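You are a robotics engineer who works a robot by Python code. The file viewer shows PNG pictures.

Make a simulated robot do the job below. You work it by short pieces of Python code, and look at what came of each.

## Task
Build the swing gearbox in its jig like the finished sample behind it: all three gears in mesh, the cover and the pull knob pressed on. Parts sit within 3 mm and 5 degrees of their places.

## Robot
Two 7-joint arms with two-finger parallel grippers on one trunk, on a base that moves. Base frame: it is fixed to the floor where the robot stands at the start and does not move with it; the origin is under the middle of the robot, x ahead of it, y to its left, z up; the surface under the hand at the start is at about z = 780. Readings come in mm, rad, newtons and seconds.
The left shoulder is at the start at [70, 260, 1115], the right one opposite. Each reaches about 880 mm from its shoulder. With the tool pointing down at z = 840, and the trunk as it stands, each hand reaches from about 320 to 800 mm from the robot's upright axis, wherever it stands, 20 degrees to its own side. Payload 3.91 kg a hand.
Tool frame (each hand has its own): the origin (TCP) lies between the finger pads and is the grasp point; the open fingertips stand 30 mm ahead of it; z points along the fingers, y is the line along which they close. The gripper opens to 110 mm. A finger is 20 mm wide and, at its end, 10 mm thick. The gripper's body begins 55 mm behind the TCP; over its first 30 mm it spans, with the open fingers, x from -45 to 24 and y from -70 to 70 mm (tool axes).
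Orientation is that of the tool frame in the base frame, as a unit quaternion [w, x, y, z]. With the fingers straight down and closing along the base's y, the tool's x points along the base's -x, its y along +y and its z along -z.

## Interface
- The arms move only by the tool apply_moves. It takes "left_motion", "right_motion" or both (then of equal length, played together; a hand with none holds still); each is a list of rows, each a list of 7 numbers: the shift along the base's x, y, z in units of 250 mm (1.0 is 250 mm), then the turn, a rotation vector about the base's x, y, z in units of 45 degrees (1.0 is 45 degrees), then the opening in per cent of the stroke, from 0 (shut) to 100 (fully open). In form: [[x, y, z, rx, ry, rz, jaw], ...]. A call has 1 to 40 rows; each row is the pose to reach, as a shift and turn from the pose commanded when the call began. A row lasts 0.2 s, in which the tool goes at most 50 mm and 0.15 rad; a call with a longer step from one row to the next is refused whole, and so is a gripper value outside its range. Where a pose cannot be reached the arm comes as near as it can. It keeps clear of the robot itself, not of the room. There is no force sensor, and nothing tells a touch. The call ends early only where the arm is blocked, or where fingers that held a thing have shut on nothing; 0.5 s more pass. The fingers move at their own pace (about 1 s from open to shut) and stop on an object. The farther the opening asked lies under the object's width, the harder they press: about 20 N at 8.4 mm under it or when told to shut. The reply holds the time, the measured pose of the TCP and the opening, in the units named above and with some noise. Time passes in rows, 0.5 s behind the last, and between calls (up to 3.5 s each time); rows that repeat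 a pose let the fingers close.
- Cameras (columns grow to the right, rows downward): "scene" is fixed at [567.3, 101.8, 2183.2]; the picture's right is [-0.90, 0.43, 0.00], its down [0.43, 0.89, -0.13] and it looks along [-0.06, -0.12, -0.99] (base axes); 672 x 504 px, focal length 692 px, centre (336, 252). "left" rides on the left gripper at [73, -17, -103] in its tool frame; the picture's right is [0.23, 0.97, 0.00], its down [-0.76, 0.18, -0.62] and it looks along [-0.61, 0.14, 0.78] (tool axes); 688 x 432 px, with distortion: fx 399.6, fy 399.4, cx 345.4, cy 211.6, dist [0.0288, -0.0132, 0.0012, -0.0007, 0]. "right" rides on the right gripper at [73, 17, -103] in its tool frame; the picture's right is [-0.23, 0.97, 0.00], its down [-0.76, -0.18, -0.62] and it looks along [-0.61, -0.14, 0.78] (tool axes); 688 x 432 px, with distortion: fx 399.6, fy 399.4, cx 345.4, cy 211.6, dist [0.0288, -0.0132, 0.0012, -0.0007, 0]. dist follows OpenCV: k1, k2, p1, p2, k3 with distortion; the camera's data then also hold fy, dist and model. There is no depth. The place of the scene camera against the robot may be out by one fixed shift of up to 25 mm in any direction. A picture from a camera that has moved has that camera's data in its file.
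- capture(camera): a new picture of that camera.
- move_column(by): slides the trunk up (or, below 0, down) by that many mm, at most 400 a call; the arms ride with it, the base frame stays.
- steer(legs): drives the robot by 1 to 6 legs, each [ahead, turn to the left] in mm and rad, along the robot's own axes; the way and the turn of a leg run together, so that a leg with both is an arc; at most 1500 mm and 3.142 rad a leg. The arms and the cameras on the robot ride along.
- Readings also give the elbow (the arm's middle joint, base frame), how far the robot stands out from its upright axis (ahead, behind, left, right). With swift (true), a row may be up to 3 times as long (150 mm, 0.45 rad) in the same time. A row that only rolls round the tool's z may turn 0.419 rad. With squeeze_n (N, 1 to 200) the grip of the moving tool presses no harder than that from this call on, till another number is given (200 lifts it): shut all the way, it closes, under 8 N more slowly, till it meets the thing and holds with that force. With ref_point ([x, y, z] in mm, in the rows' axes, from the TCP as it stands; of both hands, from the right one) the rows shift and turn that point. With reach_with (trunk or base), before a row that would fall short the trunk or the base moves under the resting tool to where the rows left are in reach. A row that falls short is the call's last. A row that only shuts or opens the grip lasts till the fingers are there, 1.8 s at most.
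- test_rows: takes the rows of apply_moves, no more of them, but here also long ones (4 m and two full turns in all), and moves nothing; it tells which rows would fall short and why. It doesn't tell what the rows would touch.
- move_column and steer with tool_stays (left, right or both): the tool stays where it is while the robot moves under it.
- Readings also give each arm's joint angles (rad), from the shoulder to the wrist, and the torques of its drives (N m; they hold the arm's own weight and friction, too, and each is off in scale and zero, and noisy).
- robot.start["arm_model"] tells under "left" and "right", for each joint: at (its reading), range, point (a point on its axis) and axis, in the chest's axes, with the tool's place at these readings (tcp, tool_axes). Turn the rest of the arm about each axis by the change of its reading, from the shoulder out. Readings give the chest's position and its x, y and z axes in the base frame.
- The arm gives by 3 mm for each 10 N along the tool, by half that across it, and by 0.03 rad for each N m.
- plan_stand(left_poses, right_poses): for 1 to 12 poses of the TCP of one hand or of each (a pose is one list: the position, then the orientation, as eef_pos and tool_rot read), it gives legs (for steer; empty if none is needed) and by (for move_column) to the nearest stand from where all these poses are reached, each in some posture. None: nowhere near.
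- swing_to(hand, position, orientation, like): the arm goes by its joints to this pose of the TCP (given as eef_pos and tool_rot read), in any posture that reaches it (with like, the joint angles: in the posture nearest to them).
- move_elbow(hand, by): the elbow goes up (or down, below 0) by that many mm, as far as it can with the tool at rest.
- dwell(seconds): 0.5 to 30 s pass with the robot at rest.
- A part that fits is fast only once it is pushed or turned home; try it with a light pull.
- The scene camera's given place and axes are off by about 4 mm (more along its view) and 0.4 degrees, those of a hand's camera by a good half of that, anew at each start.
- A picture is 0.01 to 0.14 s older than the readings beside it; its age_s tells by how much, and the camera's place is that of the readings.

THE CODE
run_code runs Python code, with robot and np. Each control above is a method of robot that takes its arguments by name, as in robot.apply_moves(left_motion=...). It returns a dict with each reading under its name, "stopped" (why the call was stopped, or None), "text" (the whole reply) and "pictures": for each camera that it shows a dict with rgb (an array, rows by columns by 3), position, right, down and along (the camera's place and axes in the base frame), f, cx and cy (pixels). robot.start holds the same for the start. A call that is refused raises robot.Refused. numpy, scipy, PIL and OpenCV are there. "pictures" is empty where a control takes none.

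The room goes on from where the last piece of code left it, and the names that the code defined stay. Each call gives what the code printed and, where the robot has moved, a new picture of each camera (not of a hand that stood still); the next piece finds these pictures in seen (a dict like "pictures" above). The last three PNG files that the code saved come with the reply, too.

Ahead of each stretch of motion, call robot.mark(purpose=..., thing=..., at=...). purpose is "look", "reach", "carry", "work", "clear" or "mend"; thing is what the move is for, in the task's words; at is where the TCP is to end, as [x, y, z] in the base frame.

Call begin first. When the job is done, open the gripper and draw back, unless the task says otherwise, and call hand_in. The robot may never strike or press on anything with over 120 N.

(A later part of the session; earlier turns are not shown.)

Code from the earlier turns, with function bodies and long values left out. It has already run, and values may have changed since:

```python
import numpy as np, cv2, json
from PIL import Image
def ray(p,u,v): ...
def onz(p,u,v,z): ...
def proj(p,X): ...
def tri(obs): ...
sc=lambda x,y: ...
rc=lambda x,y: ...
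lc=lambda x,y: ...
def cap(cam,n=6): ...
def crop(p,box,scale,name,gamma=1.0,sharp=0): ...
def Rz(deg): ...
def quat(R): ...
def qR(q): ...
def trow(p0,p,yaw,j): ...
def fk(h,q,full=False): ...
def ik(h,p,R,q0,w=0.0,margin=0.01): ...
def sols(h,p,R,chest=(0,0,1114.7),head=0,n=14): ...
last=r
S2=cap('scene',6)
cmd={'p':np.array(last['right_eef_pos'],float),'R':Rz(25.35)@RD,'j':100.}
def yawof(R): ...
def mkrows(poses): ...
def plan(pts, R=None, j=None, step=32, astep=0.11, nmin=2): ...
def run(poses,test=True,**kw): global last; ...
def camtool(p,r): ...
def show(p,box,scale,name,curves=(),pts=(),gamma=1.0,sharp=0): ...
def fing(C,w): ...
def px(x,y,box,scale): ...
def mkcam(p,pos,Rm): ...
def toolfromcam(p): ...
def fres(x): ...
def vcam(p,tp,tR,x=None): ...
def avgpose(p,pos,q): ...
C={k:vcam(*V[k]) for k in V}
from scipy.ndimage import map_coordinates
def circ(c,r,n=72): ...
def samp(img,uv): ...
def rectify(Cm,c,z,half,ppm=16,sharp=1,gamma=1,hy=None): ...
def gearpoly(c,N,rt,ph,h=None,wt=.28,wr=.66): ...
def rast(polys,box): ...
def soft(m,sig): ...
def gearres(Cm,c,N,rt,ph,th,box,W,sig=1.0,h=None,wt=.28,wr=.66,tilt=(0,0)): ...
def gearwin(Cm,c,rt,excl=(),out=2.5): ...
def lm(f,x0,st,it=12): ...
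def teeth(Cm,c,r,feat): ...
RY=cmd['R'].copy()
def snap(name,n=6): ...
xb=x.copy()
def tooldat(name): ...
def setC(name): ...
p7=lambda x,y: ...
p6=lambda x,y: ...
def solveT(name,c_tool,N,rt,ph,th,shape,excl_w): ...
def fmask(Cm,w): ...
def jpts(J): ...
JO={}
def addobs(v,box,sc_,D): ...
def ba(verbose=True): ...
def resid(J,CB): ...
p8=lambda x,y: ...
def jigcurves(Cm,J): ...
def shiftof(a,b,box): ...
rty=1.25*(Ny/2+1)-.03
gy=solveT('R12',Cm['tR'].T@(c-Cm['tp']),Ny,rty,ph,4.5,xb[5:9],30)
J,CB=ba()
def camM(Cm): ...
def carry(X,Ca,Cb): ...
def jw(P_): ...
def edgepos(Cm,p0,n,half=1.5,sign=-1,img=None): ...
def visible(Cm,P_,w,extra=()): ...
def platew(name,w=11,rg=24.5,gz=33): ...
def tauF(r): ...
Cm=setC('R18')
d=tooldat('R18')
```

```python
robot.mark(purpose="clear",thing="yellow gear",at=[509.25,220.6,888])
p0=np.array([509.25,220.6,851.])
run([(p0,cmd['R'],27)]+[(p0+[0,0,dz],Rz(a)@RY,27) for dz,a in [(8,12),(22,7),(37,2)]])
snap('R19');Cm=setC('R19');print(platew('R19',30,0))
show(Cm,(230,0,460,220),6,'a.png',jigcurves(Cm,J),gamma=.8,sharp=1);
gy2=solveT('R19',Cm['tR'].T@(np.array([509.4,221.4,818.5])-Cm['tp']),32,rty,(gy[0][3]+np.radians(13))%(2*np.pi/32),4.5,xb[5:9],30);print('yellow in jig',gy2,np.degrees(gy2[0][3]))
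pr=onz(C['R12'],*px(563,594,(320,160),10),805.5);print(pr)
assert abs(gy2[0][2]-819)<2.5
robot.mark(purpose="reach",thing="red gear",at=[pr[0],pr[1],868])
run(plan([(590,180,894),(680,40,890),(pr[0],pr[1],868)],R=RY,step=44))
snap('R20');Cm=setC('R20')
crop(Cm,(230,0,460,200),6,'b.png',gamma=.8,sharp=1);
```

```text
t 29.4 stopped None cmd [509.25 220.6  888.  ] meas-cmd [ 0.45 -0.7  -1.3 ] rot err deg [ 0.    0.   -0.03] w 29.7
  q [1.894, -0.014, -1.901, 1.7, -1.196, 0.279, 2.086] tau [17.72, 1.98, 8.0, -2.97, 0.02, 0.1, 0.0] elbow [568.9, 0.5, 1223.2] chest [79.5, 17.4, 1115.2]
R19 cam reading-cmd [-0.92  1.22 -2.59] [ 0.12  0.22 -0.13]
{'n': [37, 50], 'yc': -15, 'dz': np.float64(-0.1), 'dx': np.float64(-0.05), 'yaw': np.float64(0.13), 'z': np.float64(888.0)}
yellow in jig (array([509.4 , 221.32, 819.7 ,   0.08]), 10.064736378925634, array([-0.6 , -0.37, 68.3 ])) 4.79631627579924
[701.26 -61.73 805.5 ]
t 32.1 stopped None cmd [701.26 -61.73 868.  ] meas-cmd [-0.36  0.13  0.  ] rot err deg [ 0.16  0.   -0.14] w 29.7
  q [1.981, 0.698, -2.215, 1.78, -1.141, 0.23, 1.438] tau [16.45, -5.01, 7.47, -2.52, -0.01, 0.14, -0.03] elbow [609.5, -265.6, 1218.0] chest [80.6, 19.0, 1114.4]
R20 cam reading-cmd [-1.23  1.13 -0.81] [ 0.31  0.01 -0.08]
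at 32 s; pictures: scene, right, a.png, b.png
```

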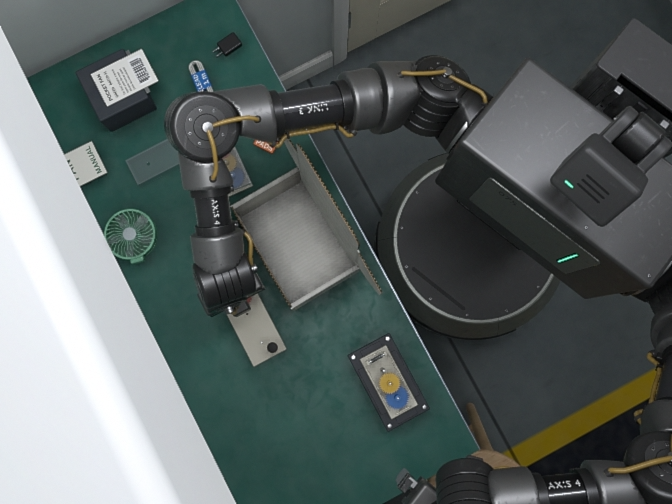

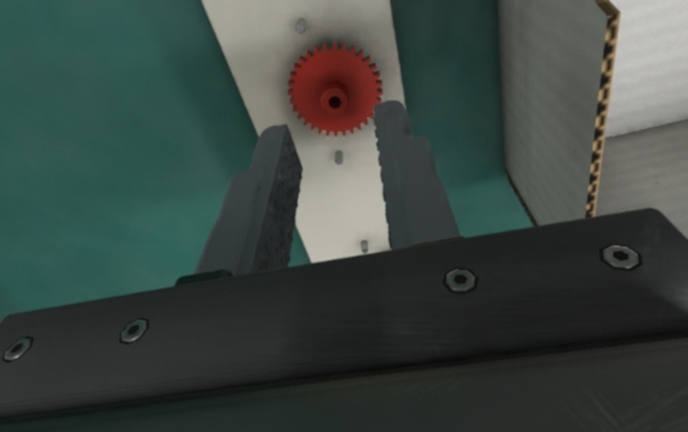

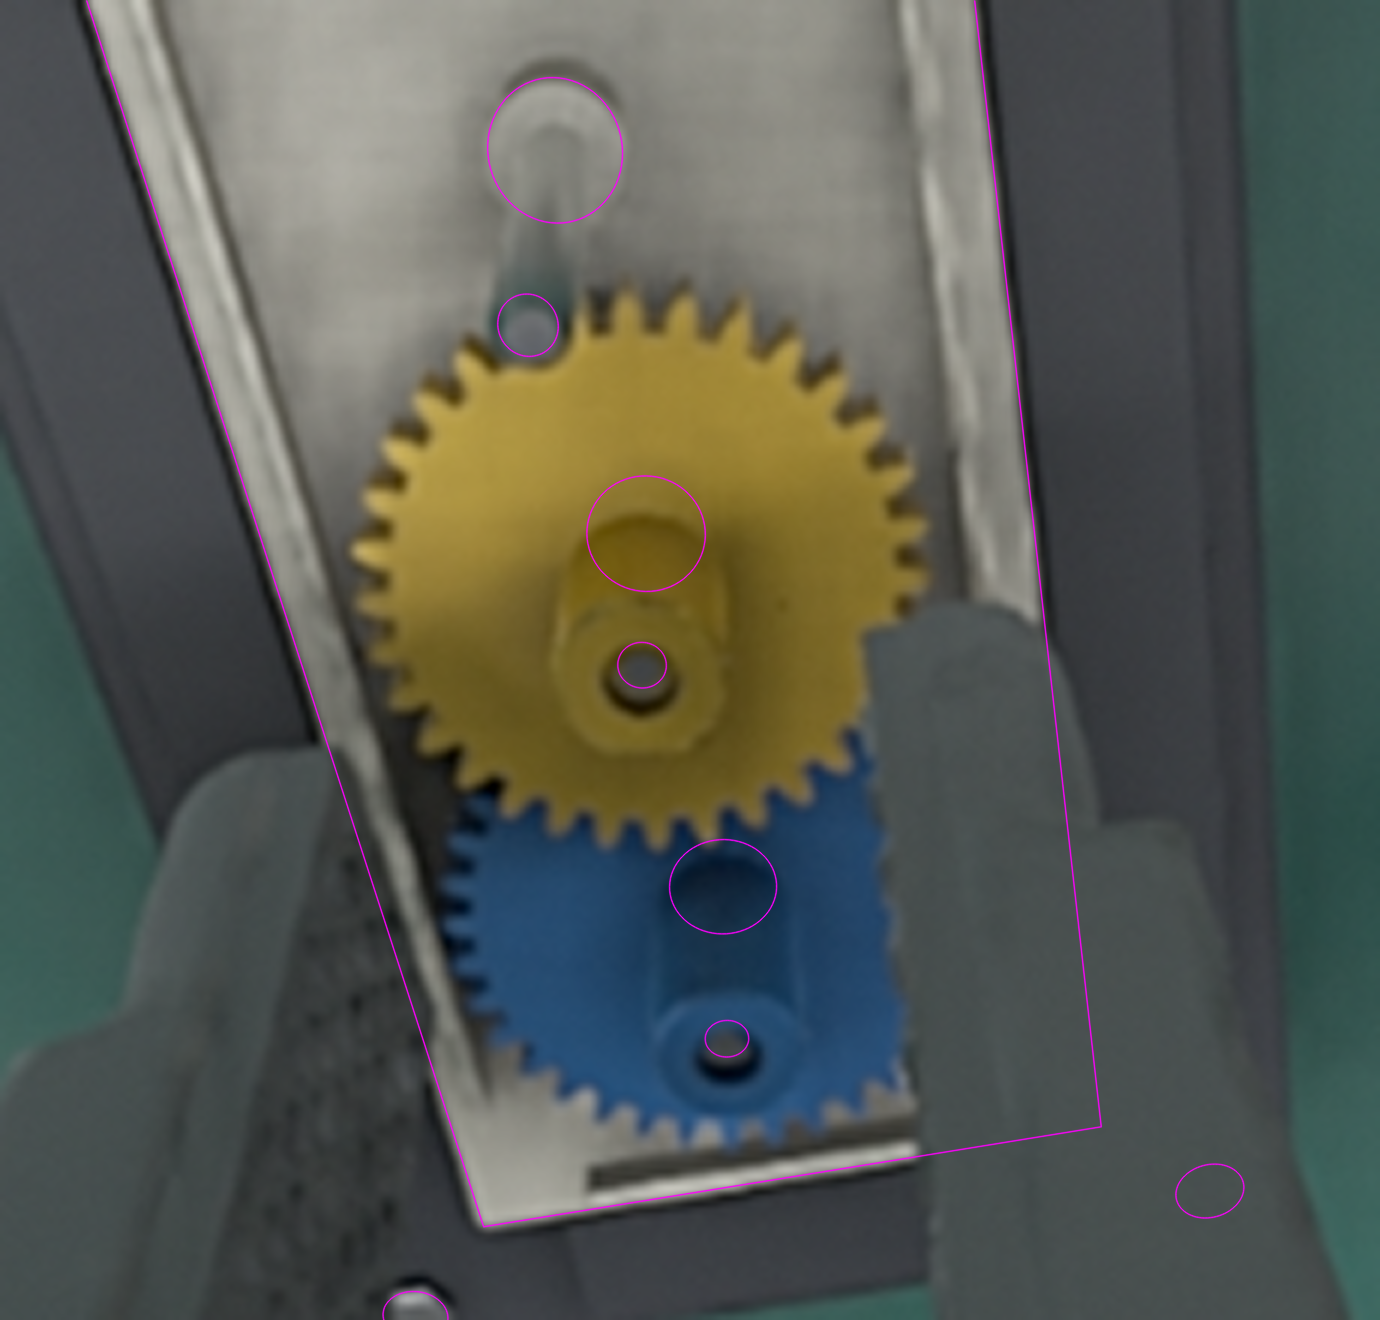

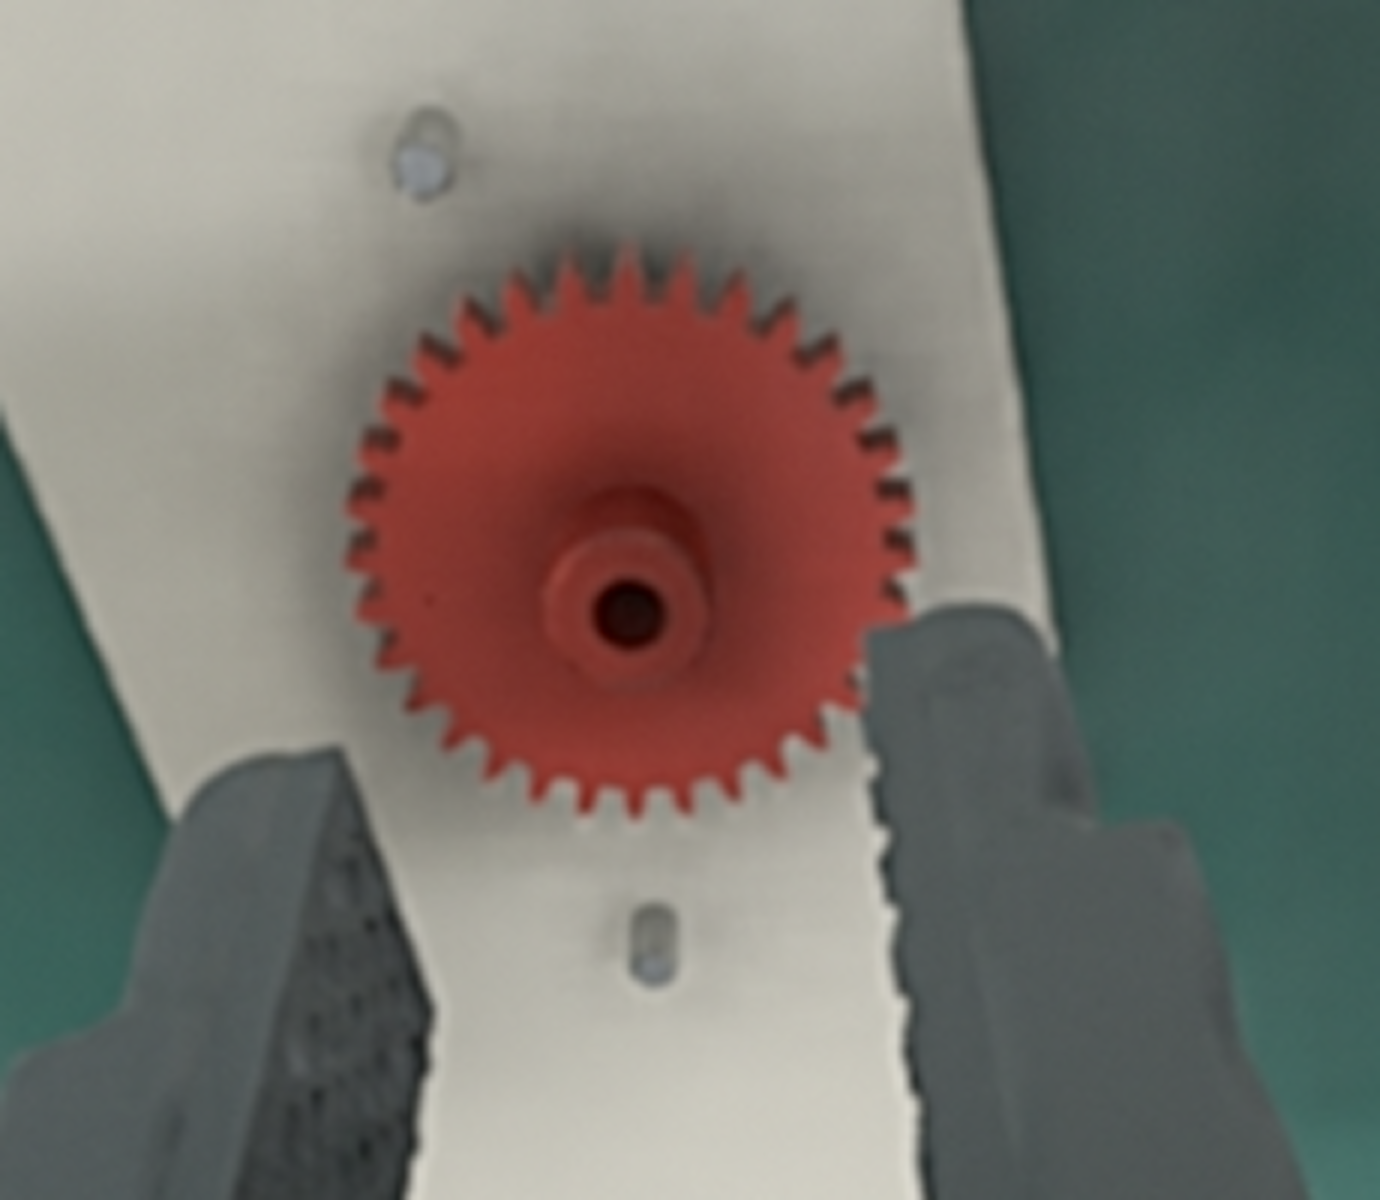

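```python
Cm=C['R20']; fr=Cm['rgbf'][...,0]-Cm['rgbf'][...,2]
hole=px(630,614,(230,0),6); c=onz(Cm,*hole,805.5); print(c, tri([(Cm,*hole),(C['R12'],*px(563,594,(320,160),10))]))
c[2]=796; Nr,ph,am=teeth(Cm,c,20,fr); print(Nr,ph,am)
rtr=1.25*(Nr/2+1)-.03
gr=solveT('R20',Cm['tR'].T@(c-Cm['tp']),Nr,rtr,ph,4.5,xb[5:9],30);print(gr,np.degrees(gr[0][3]))
cr=gr[0][:3]
hz=min(np.arange(800,820,.1),key=lambda z:np.linalg.norm(proj(Cm,(cr[0],cr[1],z))[0]-hole));print('hub top',hz,onz(Cm,*hole,hz))
wj=lambda X:Rz(-J[3])@(np.array(X)-J[:3])
q6=lambda x,y:(CB['R6'],*px(x,y,(420,0),5))
for z in (820,822,824,826):
    print(z,[wj(onz(*q6(*q),z)) for q in [(545,500),(958,416)]],[round(wj(onz(*q6(*q),z))[0],1) for q in [(610,430),(660,420),(708,410),(757,400),(805,390),(853,380)]],wj(onz(*q6(712,512),z)),wj(onz(*q6(708,410),z)))
print([wj(onz(CB['S2'],*px(*q,(335,325),9),822)) for q in [(315,333),(432,272)]])
```

```text
[702.29 -61.75 805.5 ] (array([701.72, -62.09, 806.09]), [0.5, 0.5])
32 0.004738996736705303 20.419266
(array([702.37, -61.89, 796.46,   0.  ]), 4.988570500863561, array([ 0.53, -1.1 , 71.54])) 0.21158428752926456
hub top 805.8000000000013 [702.25 -61.87 805.8 ]
820 [array([ 14.39, -52.97,  12.74]), array([-20.06, -52.45,  12.74])] [np.float64(9.2), np.float64(5.0), np.float64(1.1), np.float64(-3.0), np.float64(-6.9), np.float64(-10.8)] [ -0.22 -48.25  12.74] [  1.07 -58.16  12.74]
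822 [array([ 15.13, -54.03,  14.74]), array([-18.91, -53.52,  14.74])] [np.float64(10.0), np.float64(5.9), np.float64(2.0), np.float64(-2.0), np.float64(-5.9), np.float64(-9.7)] [  0.7  -49.36  14.74] [  1.96 -59.15  14.74]
824 [array([ 15.87, -55.09,  16.74]), array([-17.77, -54.58,  16.74])] [np.float64(10.8), np.float64(6.7), np.float64(2.9), np.float64(-1.1), np.float64(-4.9), np.float64(-8.7)] [  1.61 -50.47  16.74] [  2.86 -60.15  16.74]
826 [array([ 16.62, -56.15,  18.74]), array([-16.63, -55.64,  18.74])] [np.float64(11.6), np.float64(7.6), np.float64(3.8), np.float64(-0.1), np.float64(-3.9), np.float64(-7.7)] [  2.52 -51.58  18.74] [  3.76 -61.15  18.74]
[array([ 14.61, -55.04,  14.74]), array([-14.5 , -54.66,  14.74])]
at 32 s; pictures: none, as the robot has not moved
```

```python
robot.mark(purpose="reach",thing="red gear",at=[702.3,-61.9,827.8])
run(plan([(702.3,-61.9,845),(702.3,-61.9,827.8)],step=20))
snap('R21',3);Cm=setC('R21')
g=solveT('R21',(0,0,31.5),32,rtr,gr[0][3],4.5,xb[5:9],30);print(g)
assert abs(g[2][0])<2 and abs(g[2][1])<1.3 and 30<g[2][2]<33.5
run([(cmd['p'],cmd['R'],0)],test=False)
snap('R22',4);Cm=setC('R22')
g22=solveT('R22',(0,0,31.5),32,rtr,gr[0][3],4.5,xb[5:9],11);print(g22)
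assert 8<last['right_width']<13
robot.mark(purpose="carry",thing="red gear",at=[510.5,192,898])
o_=g22[0][:3]-cmd['p']; tgt=jpts(J)['rt']-o_; print(tgt)
run(plan([(702.3,-61.9,856),(695,-30,892),(655,90,908),(570,180,910),(522,tgt[1],907),(tgt[0],tgt[1],898)],step=42))
snap('R23');Cm=setC('R23')
d=tooldat('R23');print(d[1]-d[0],d[2]-d[0],d[3]-d[0],platew('R23'))
print('hub shift',shiftof('R22','R23',(323,136,345,158)))
show(Cm,(230,0,470,260),5,'a.png',jigcurves(Cm,J),gamma=.8,sharp=1);
```

```text
t 33.2 stopped None cmd [702.3 -61.9 827.8] meas-cmd [-1.1  0.7  2.7] rot err deg [ 0.08 -0.08 -0.14] w 29.7
  q [1.861, 0.705, -2.161, 1.74, -1.141, 0.152, 1.41] tau [16.29, -3.99, 7.18, -1.11, 0.32, 0.07, 0.1] elbow [622.2, -265.2, 1186.1] chest [79.7, 16.8, 1116.1]
R21 cam reading-cmd [-0.66  1.22  1.68] [ 0.14  0.03 -0.05]
(array([701.25, -62.33, 795.22,   0.  ]), 4.793466741091908, array([ 0.46,  1.07, 32.57]))
t 34.0 stopped None cmd [702.3 -61.9 827.8] meas-cmd [-1.4 -0.7  3.5] rot err deg [ 0.08 -0.08 -0.14] w 11.0
  q [1.864, 0.707, -2.161, 1.744, -1.143, 0.152, 1.41] tau [13.82, -3.4, 5.68, -1.07, 0.24, 0.03, -0.02] elbow [617.5, -266.7, 1189.4] chest [78.5, 18.2, 1116.0]
R22 cam reading-cmd [-0.82  0.93  2.42] [ 0.16 -0.08 -0.08]
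(array([702.67, -61.38, 793.22,  -0.  ]), 3.9090490451658177, array([-0.43, -0.34, 34.58]))
[510.18 191.49 885.43]
t 36.9 stopped None cmd [510.18 191.49 898.  ] meas-cmd [ 1.12 -1.19  1.3 ] rot err deg [ 0.08 -0.08 -0.14] w 11.0
  q [1.925, 0.059, -1.895, 1.817, -1.19, 0.269, 2.161] tau [16.81, 2.33, 6.96, -2.28, 0.22, 0.13, 0.0] elbow [577.2, -25.4, 1237.8] chest [79.2, 16.9, 1114.9]
R23 cam reading-cmd [0.88 1.2  0.98] [ 0.21 -0.04 -0.19]
[0.88 1.2  0.98] [ 1.12 -1.19  1.3 ] [-1.22 -0.61  0.43] {'n': [58, 25], 'yc': -35, 'dz': np.float64(0.8), 'dx': np.float64(0.37), 'yaw': np.float64(0.21), 'z': np.float64(897.9999999999999)}
hub shift (array([-0.33,  0.13]), 0.55)
at 37 s; pictures: scene, right, a.png
```

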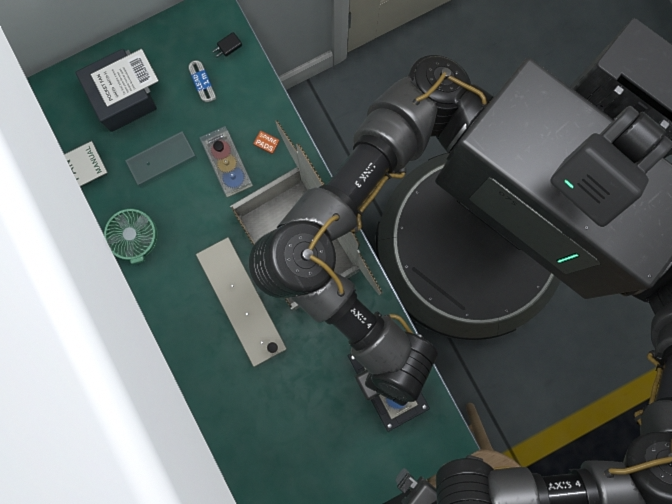

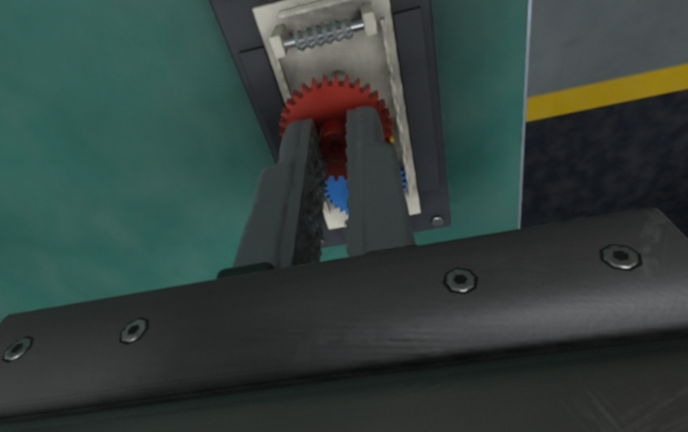

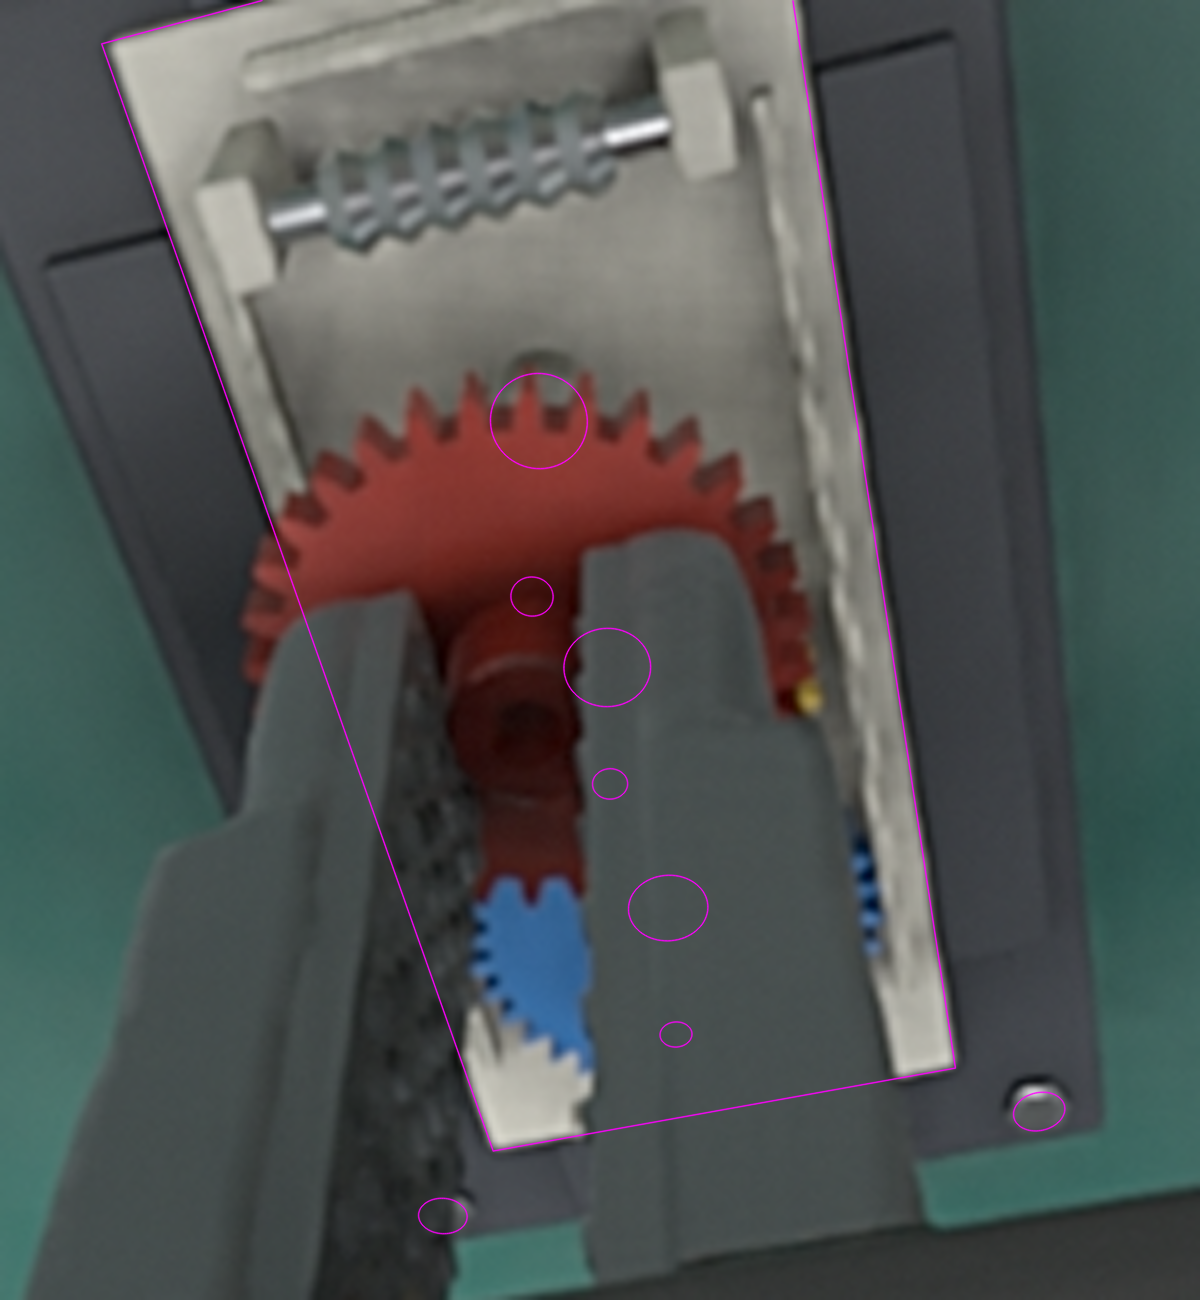

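```python
addobs('R23',(230,0),5,{'c-+':(955,1066),'s-+':(1038,1108),'c+-':(106,41,.5),'c++':(495,1150,.5)})
addobs('R19',(230,0),6,{'rt':(531,330,.35),'rb':(555,150,.35),'yt':(641,671,.5)})
J,CB=ba(False);print(J); print({k:np.round(proj(CB['R23'],jpts(J)[k])[0]-JO['R23'][k][0],1).tolist() for k in JO['R23']},CB['R23']['tp']-C['R23']['tp'])
g23=solveT('R23',(0,0,34),32,rtr,0,4.5,xb[5:9],11);print(g23)
for g_,k in [(g22,'R22'),(g23,'R23')]:
    gbm=carry(g_[0][:3]-[0,0,11],C[k],CB['R23']); print('need',jpts(J)['rt']-gbm)
ims=[]
for g_,k in [(g22,'R22'),(g23,'R23')]:
    Cm=C[k];c=g_[0][:3]
    ims.append(show(Cm,(270,60,400,200),6,None,[proj(Cm,gearpoly(c,32,rtr,g_[0][3],*xb[6:9]))]+[proj(Cm,circ(c+[0,0,9.35],r_)) for r_ in (6,2.6)],gamma=.5,sharp=1))
Image.fromarray(np.hstack(ims)).save('a.png')
S3=cap('scene',3)
Image.fromarray(np.hstack([crop(S2,(220,110,400,320),4,None),crop(S3,(220,110,400,320),4,None)])).save('b.png')
crop(C['R22'],(0,0,688,432),2,'c.png');
```

```text
[509.32 221.41 807.36   2.28  29.43  31.65  29.6  -68.32  64.25   1.29
   6.32  25.09  43.61  39.07 -78.6   73.93  -0.25]
{'c-+': [0.1, -0.1], 's-+': [0.3, 0.2], 'c+-': [-0.4, 0.1], 'c++': [-0.1, -0.4]} [ 0.14 -0.13  0.16]
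(array([510.53, 192.01, 863.72,  -0.  ]), 7.983884018086452, array([-0.41, -0.33, 34.28]))
need [-0.18  0.03 -1.55]
need [-0.19  0.05 -1.85]
at 37 s; pictures: a.png, b.png, c.png
```

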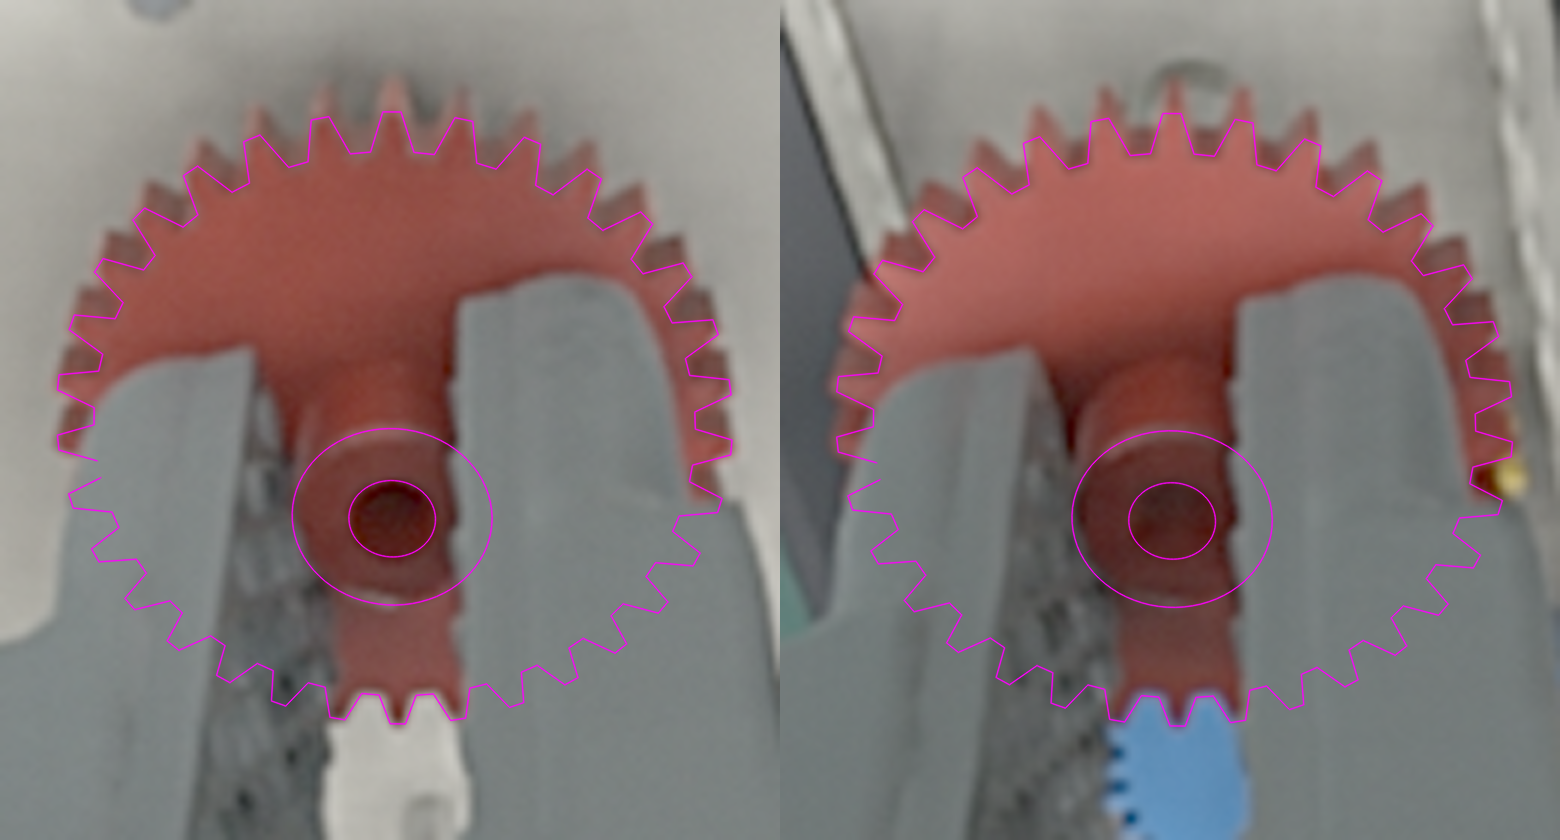

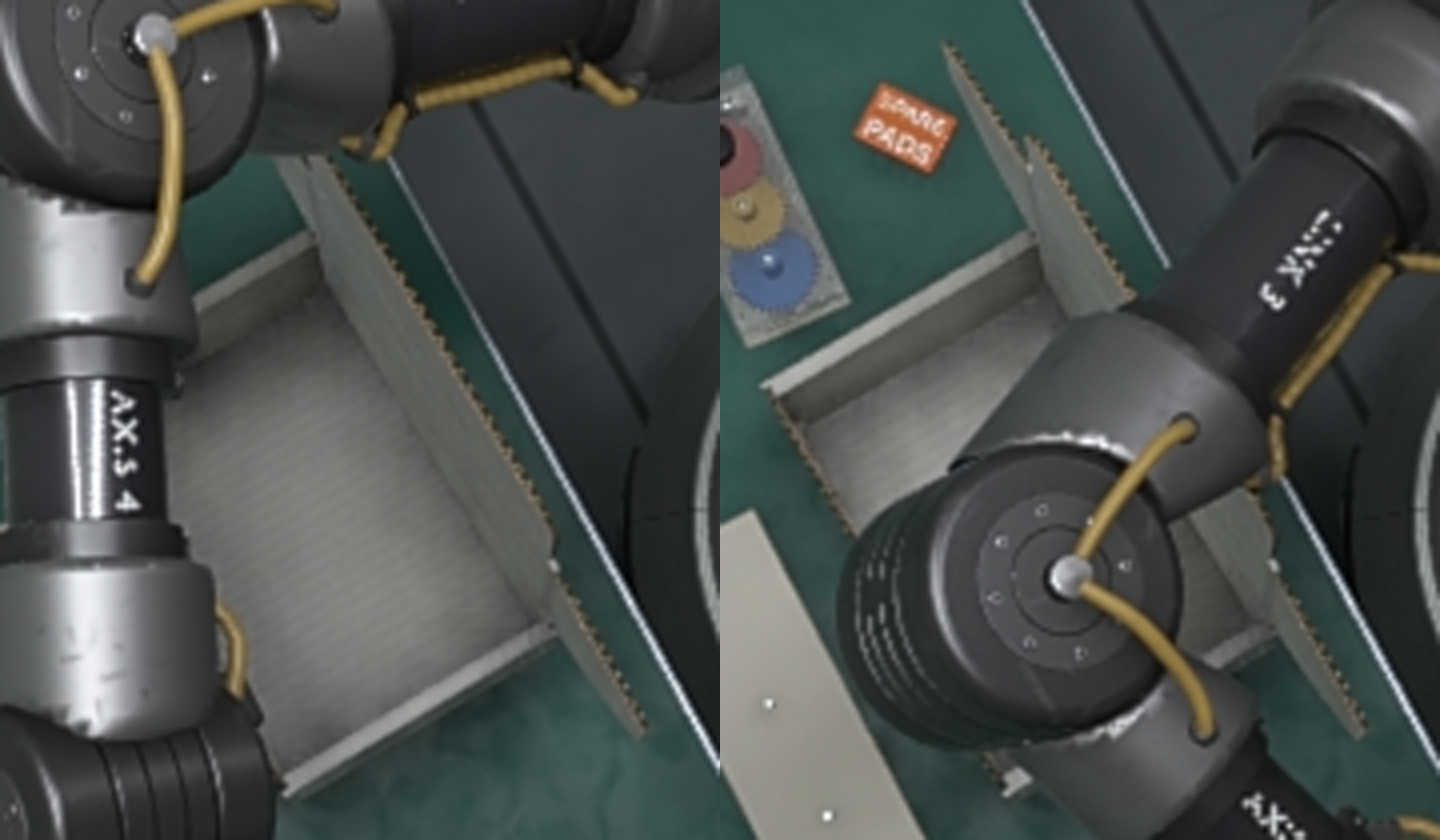

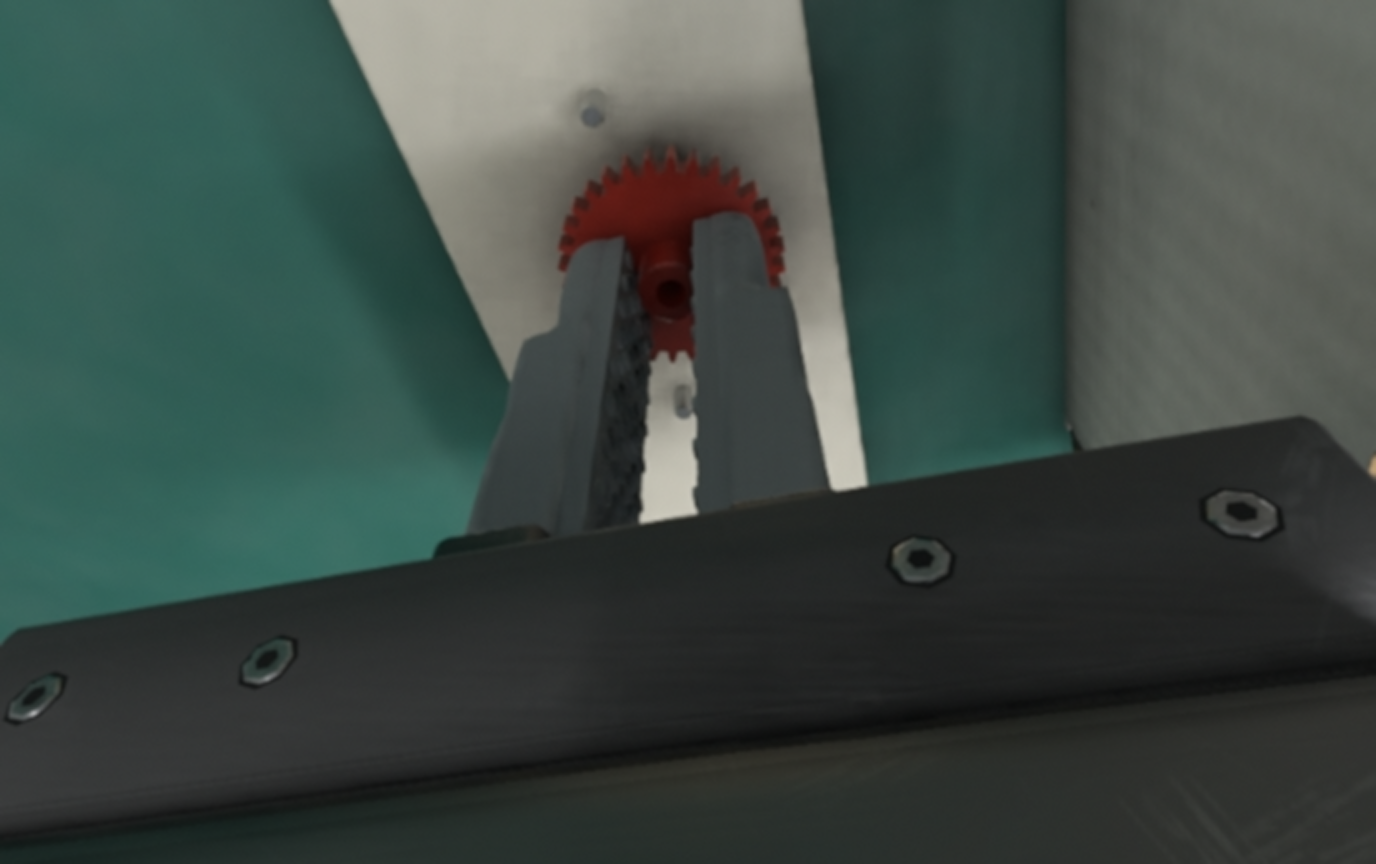

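```python
robot.mark(purpose="carry",thing="red gear",at=[510.0,191.5,860])
run([((510.0,191.5,z),cmd['R'],0) for z in (897,894.5,891)])
snap('R24',3);Cm=setC('R24');pw=platew('R24');print(pw)
assert pw['dz']<1.8
run([((510.0,191.5,z),Rz(a)@RY,0) for z,a in [(886,0),(878,0),(870,0),(865,0),(862.5,1),(861,4),(860.3,7),(860,10),(859.8,13),(859.7,15)]])
snap('R25');Cm=setC('R25')
d=tooldat('R25');print(d[1]-d[0],d[2]-d[0],d[3]-d[0],platew('R25'))
print(solveT('R25',(0,0,34),32,rtr,np.radians(15-11.25),4.5,xb[5:9],11))
show(Cm,(230,0,470,260),5,'a.png',jigcurves(Cm,J),gamma=.7,sharp=1);
```

```text
t 37.9 stopped None cmd [510.  191.5 891. ] meas-cmd [0.  0.7 0. ] rot err deg [ 0.16  0.   -0.14] w 11.0
  q [1.911, 0.056, -1.902, 1.815, -1.187, 0.255, 2.161] tau [17.01, 1.05, 7.43, -1.85, -0.04, 0.21, 0.12] elbow [574.5, -25.6, 1234.6] chest [79.3, 17.0, 1114.9]
R24 cam reading-cmd [-0.14  1.76  0.93] [ 0.25 -0.03 -0.21]
{'n': [55, 24], 'yc': -36, 'dz': np.float64(0.32), 'dx': np.float64(0.39), 'yaw': np.float64(0.23), 'z': np.float64(891.0)}
t 40.2 stopped None cmd [510.  191.5 859.7] meas-cmd [-0.7  1.5  0.3] rot err deg [ 0.04  0.25 -0.25] w 11.0
  q [1.876, 0.037, -1.972, 1.805, -1.122, 0.213, 1.902] tau [16.64, 0.97, 6.62, -0.63, -0.19, 0.44, 0.03] elbow [576.5, -16.8, 1213.4] chest [79.1, 17.3, 1114.5]
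R25 cam reading-cmd [-1.    2.81 -1.43] [ 0.12  0.23 -0.31]
[-1.    2.81 -1.43] [-0.7  1.5  0.3] [-1.42 -0.55 -0.17] {'n': [29, 34], 'yc': -40, 'dz': np.float64(0.03), 'dx': np.float64(0.34), 'yaw': np.float64(0.14), 'z': np.float64(859.7)}
(array([510.02, 192.2 , 824.7 ,   0.06]), 6.204487714541565, array([-0.57, -0.34, 35.  ]))
at 40 s; pictures: scene, right, a.png
```

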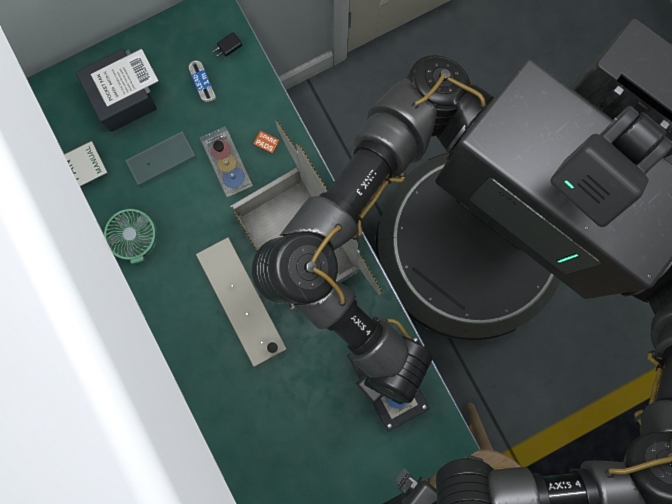

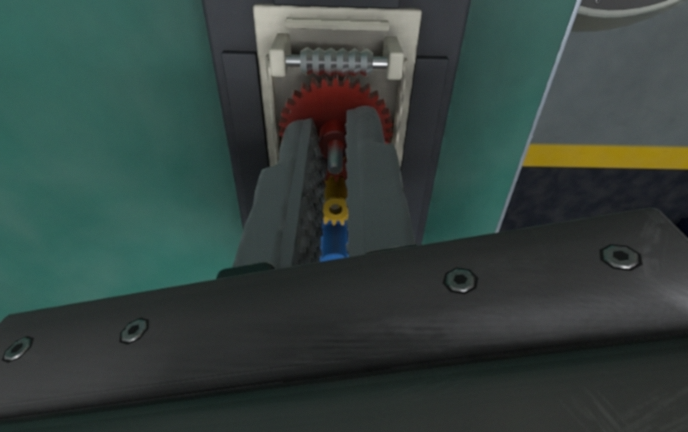

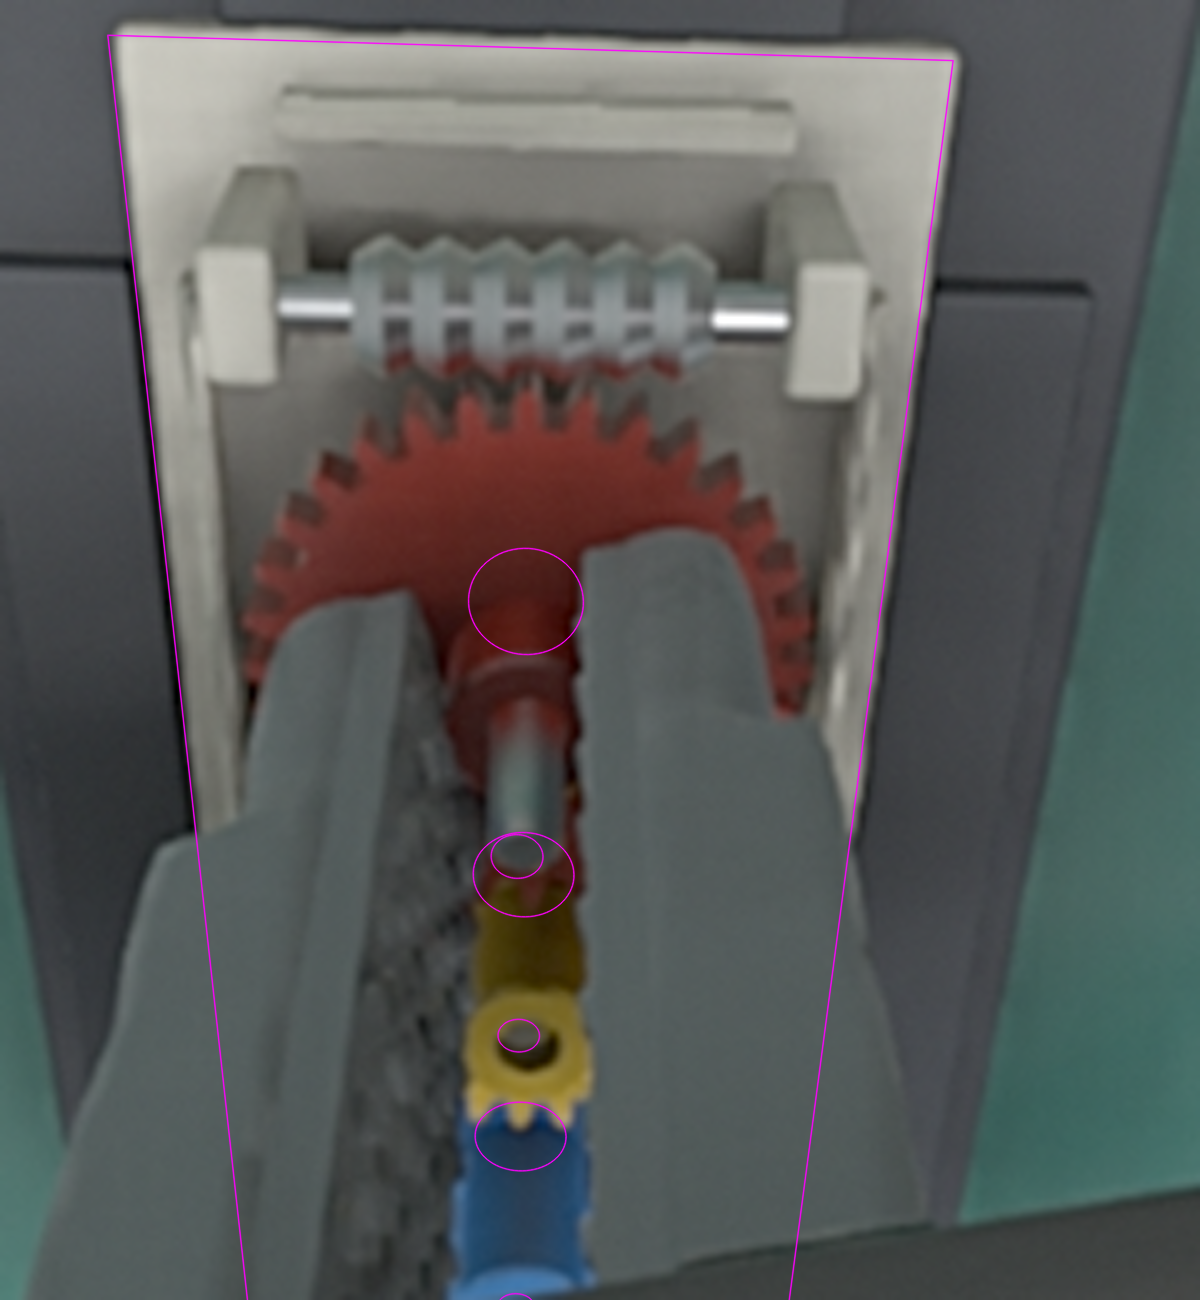

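```python
robot.mark(purpose="work",thing="red gear",at=[510.0,191.5,856])
run([((510.0,191.5,z),cmd['R'],0) for z in (858,856.7,855.8)])
snap('R26');Cm=setC('R26')
d=tooldat('R26');print(d[1]-d[0],d[2]-d[0],d[3]-d[0],platew('R26'))
print(solveT('R26',(0,0,34),32,rtr,np.radians(15-11.25),4.5,xb[5:9],11),shiftof('R25','R26',(345,80,375,98)))
show(Cm,(230,0,470,260),5,'a.png',jigcurves(Cm,J),gamma=.7,sharp=1);
S4=cap('scene',10)
crop(S4,(115,120,205,195),12,'b.png',sharp=.5,gamma=.7);
```

```text
t 40.9 stopped None cmd [510.  191.5 855.8] meas-cmd [-1.   1.5  1.9] rot err deg [ 0.04  0.25 -0.25] w 11.0
  q [1.873, 0.035, -1.972, 1.803, -1.121, 0.209, 1.901] tau [15.3, 0.21, 5.97, -1.03, -0.34, 0.39, 0.0] elbow [580.0, -18.0, 1218.1] chest [78.9, 17.0, 1114.6]
R26 cam reading-cmd [0.56 2.26 3.26] [ 0.03  0.23 -0.27]
[0.56 2.26 3.26] [-1.   1.5  1.9] [-1.89  0.32  2.83] {'n': [28, 33], 'yc': -40, 'dz': np.float64(2.56), 'dx': np.float64(0.36), 'yaw': np.float64(0.21), 'z': np.float64(855.8)}
(array([510.03, 191.74, 821.62,   0.06]), 7.238145760267858, array([-0.16, -0.23, 34.18])) (array([-0.21,  0.14]), 0.2)
at 41 s; pictures: scene, a.png, b.png
```

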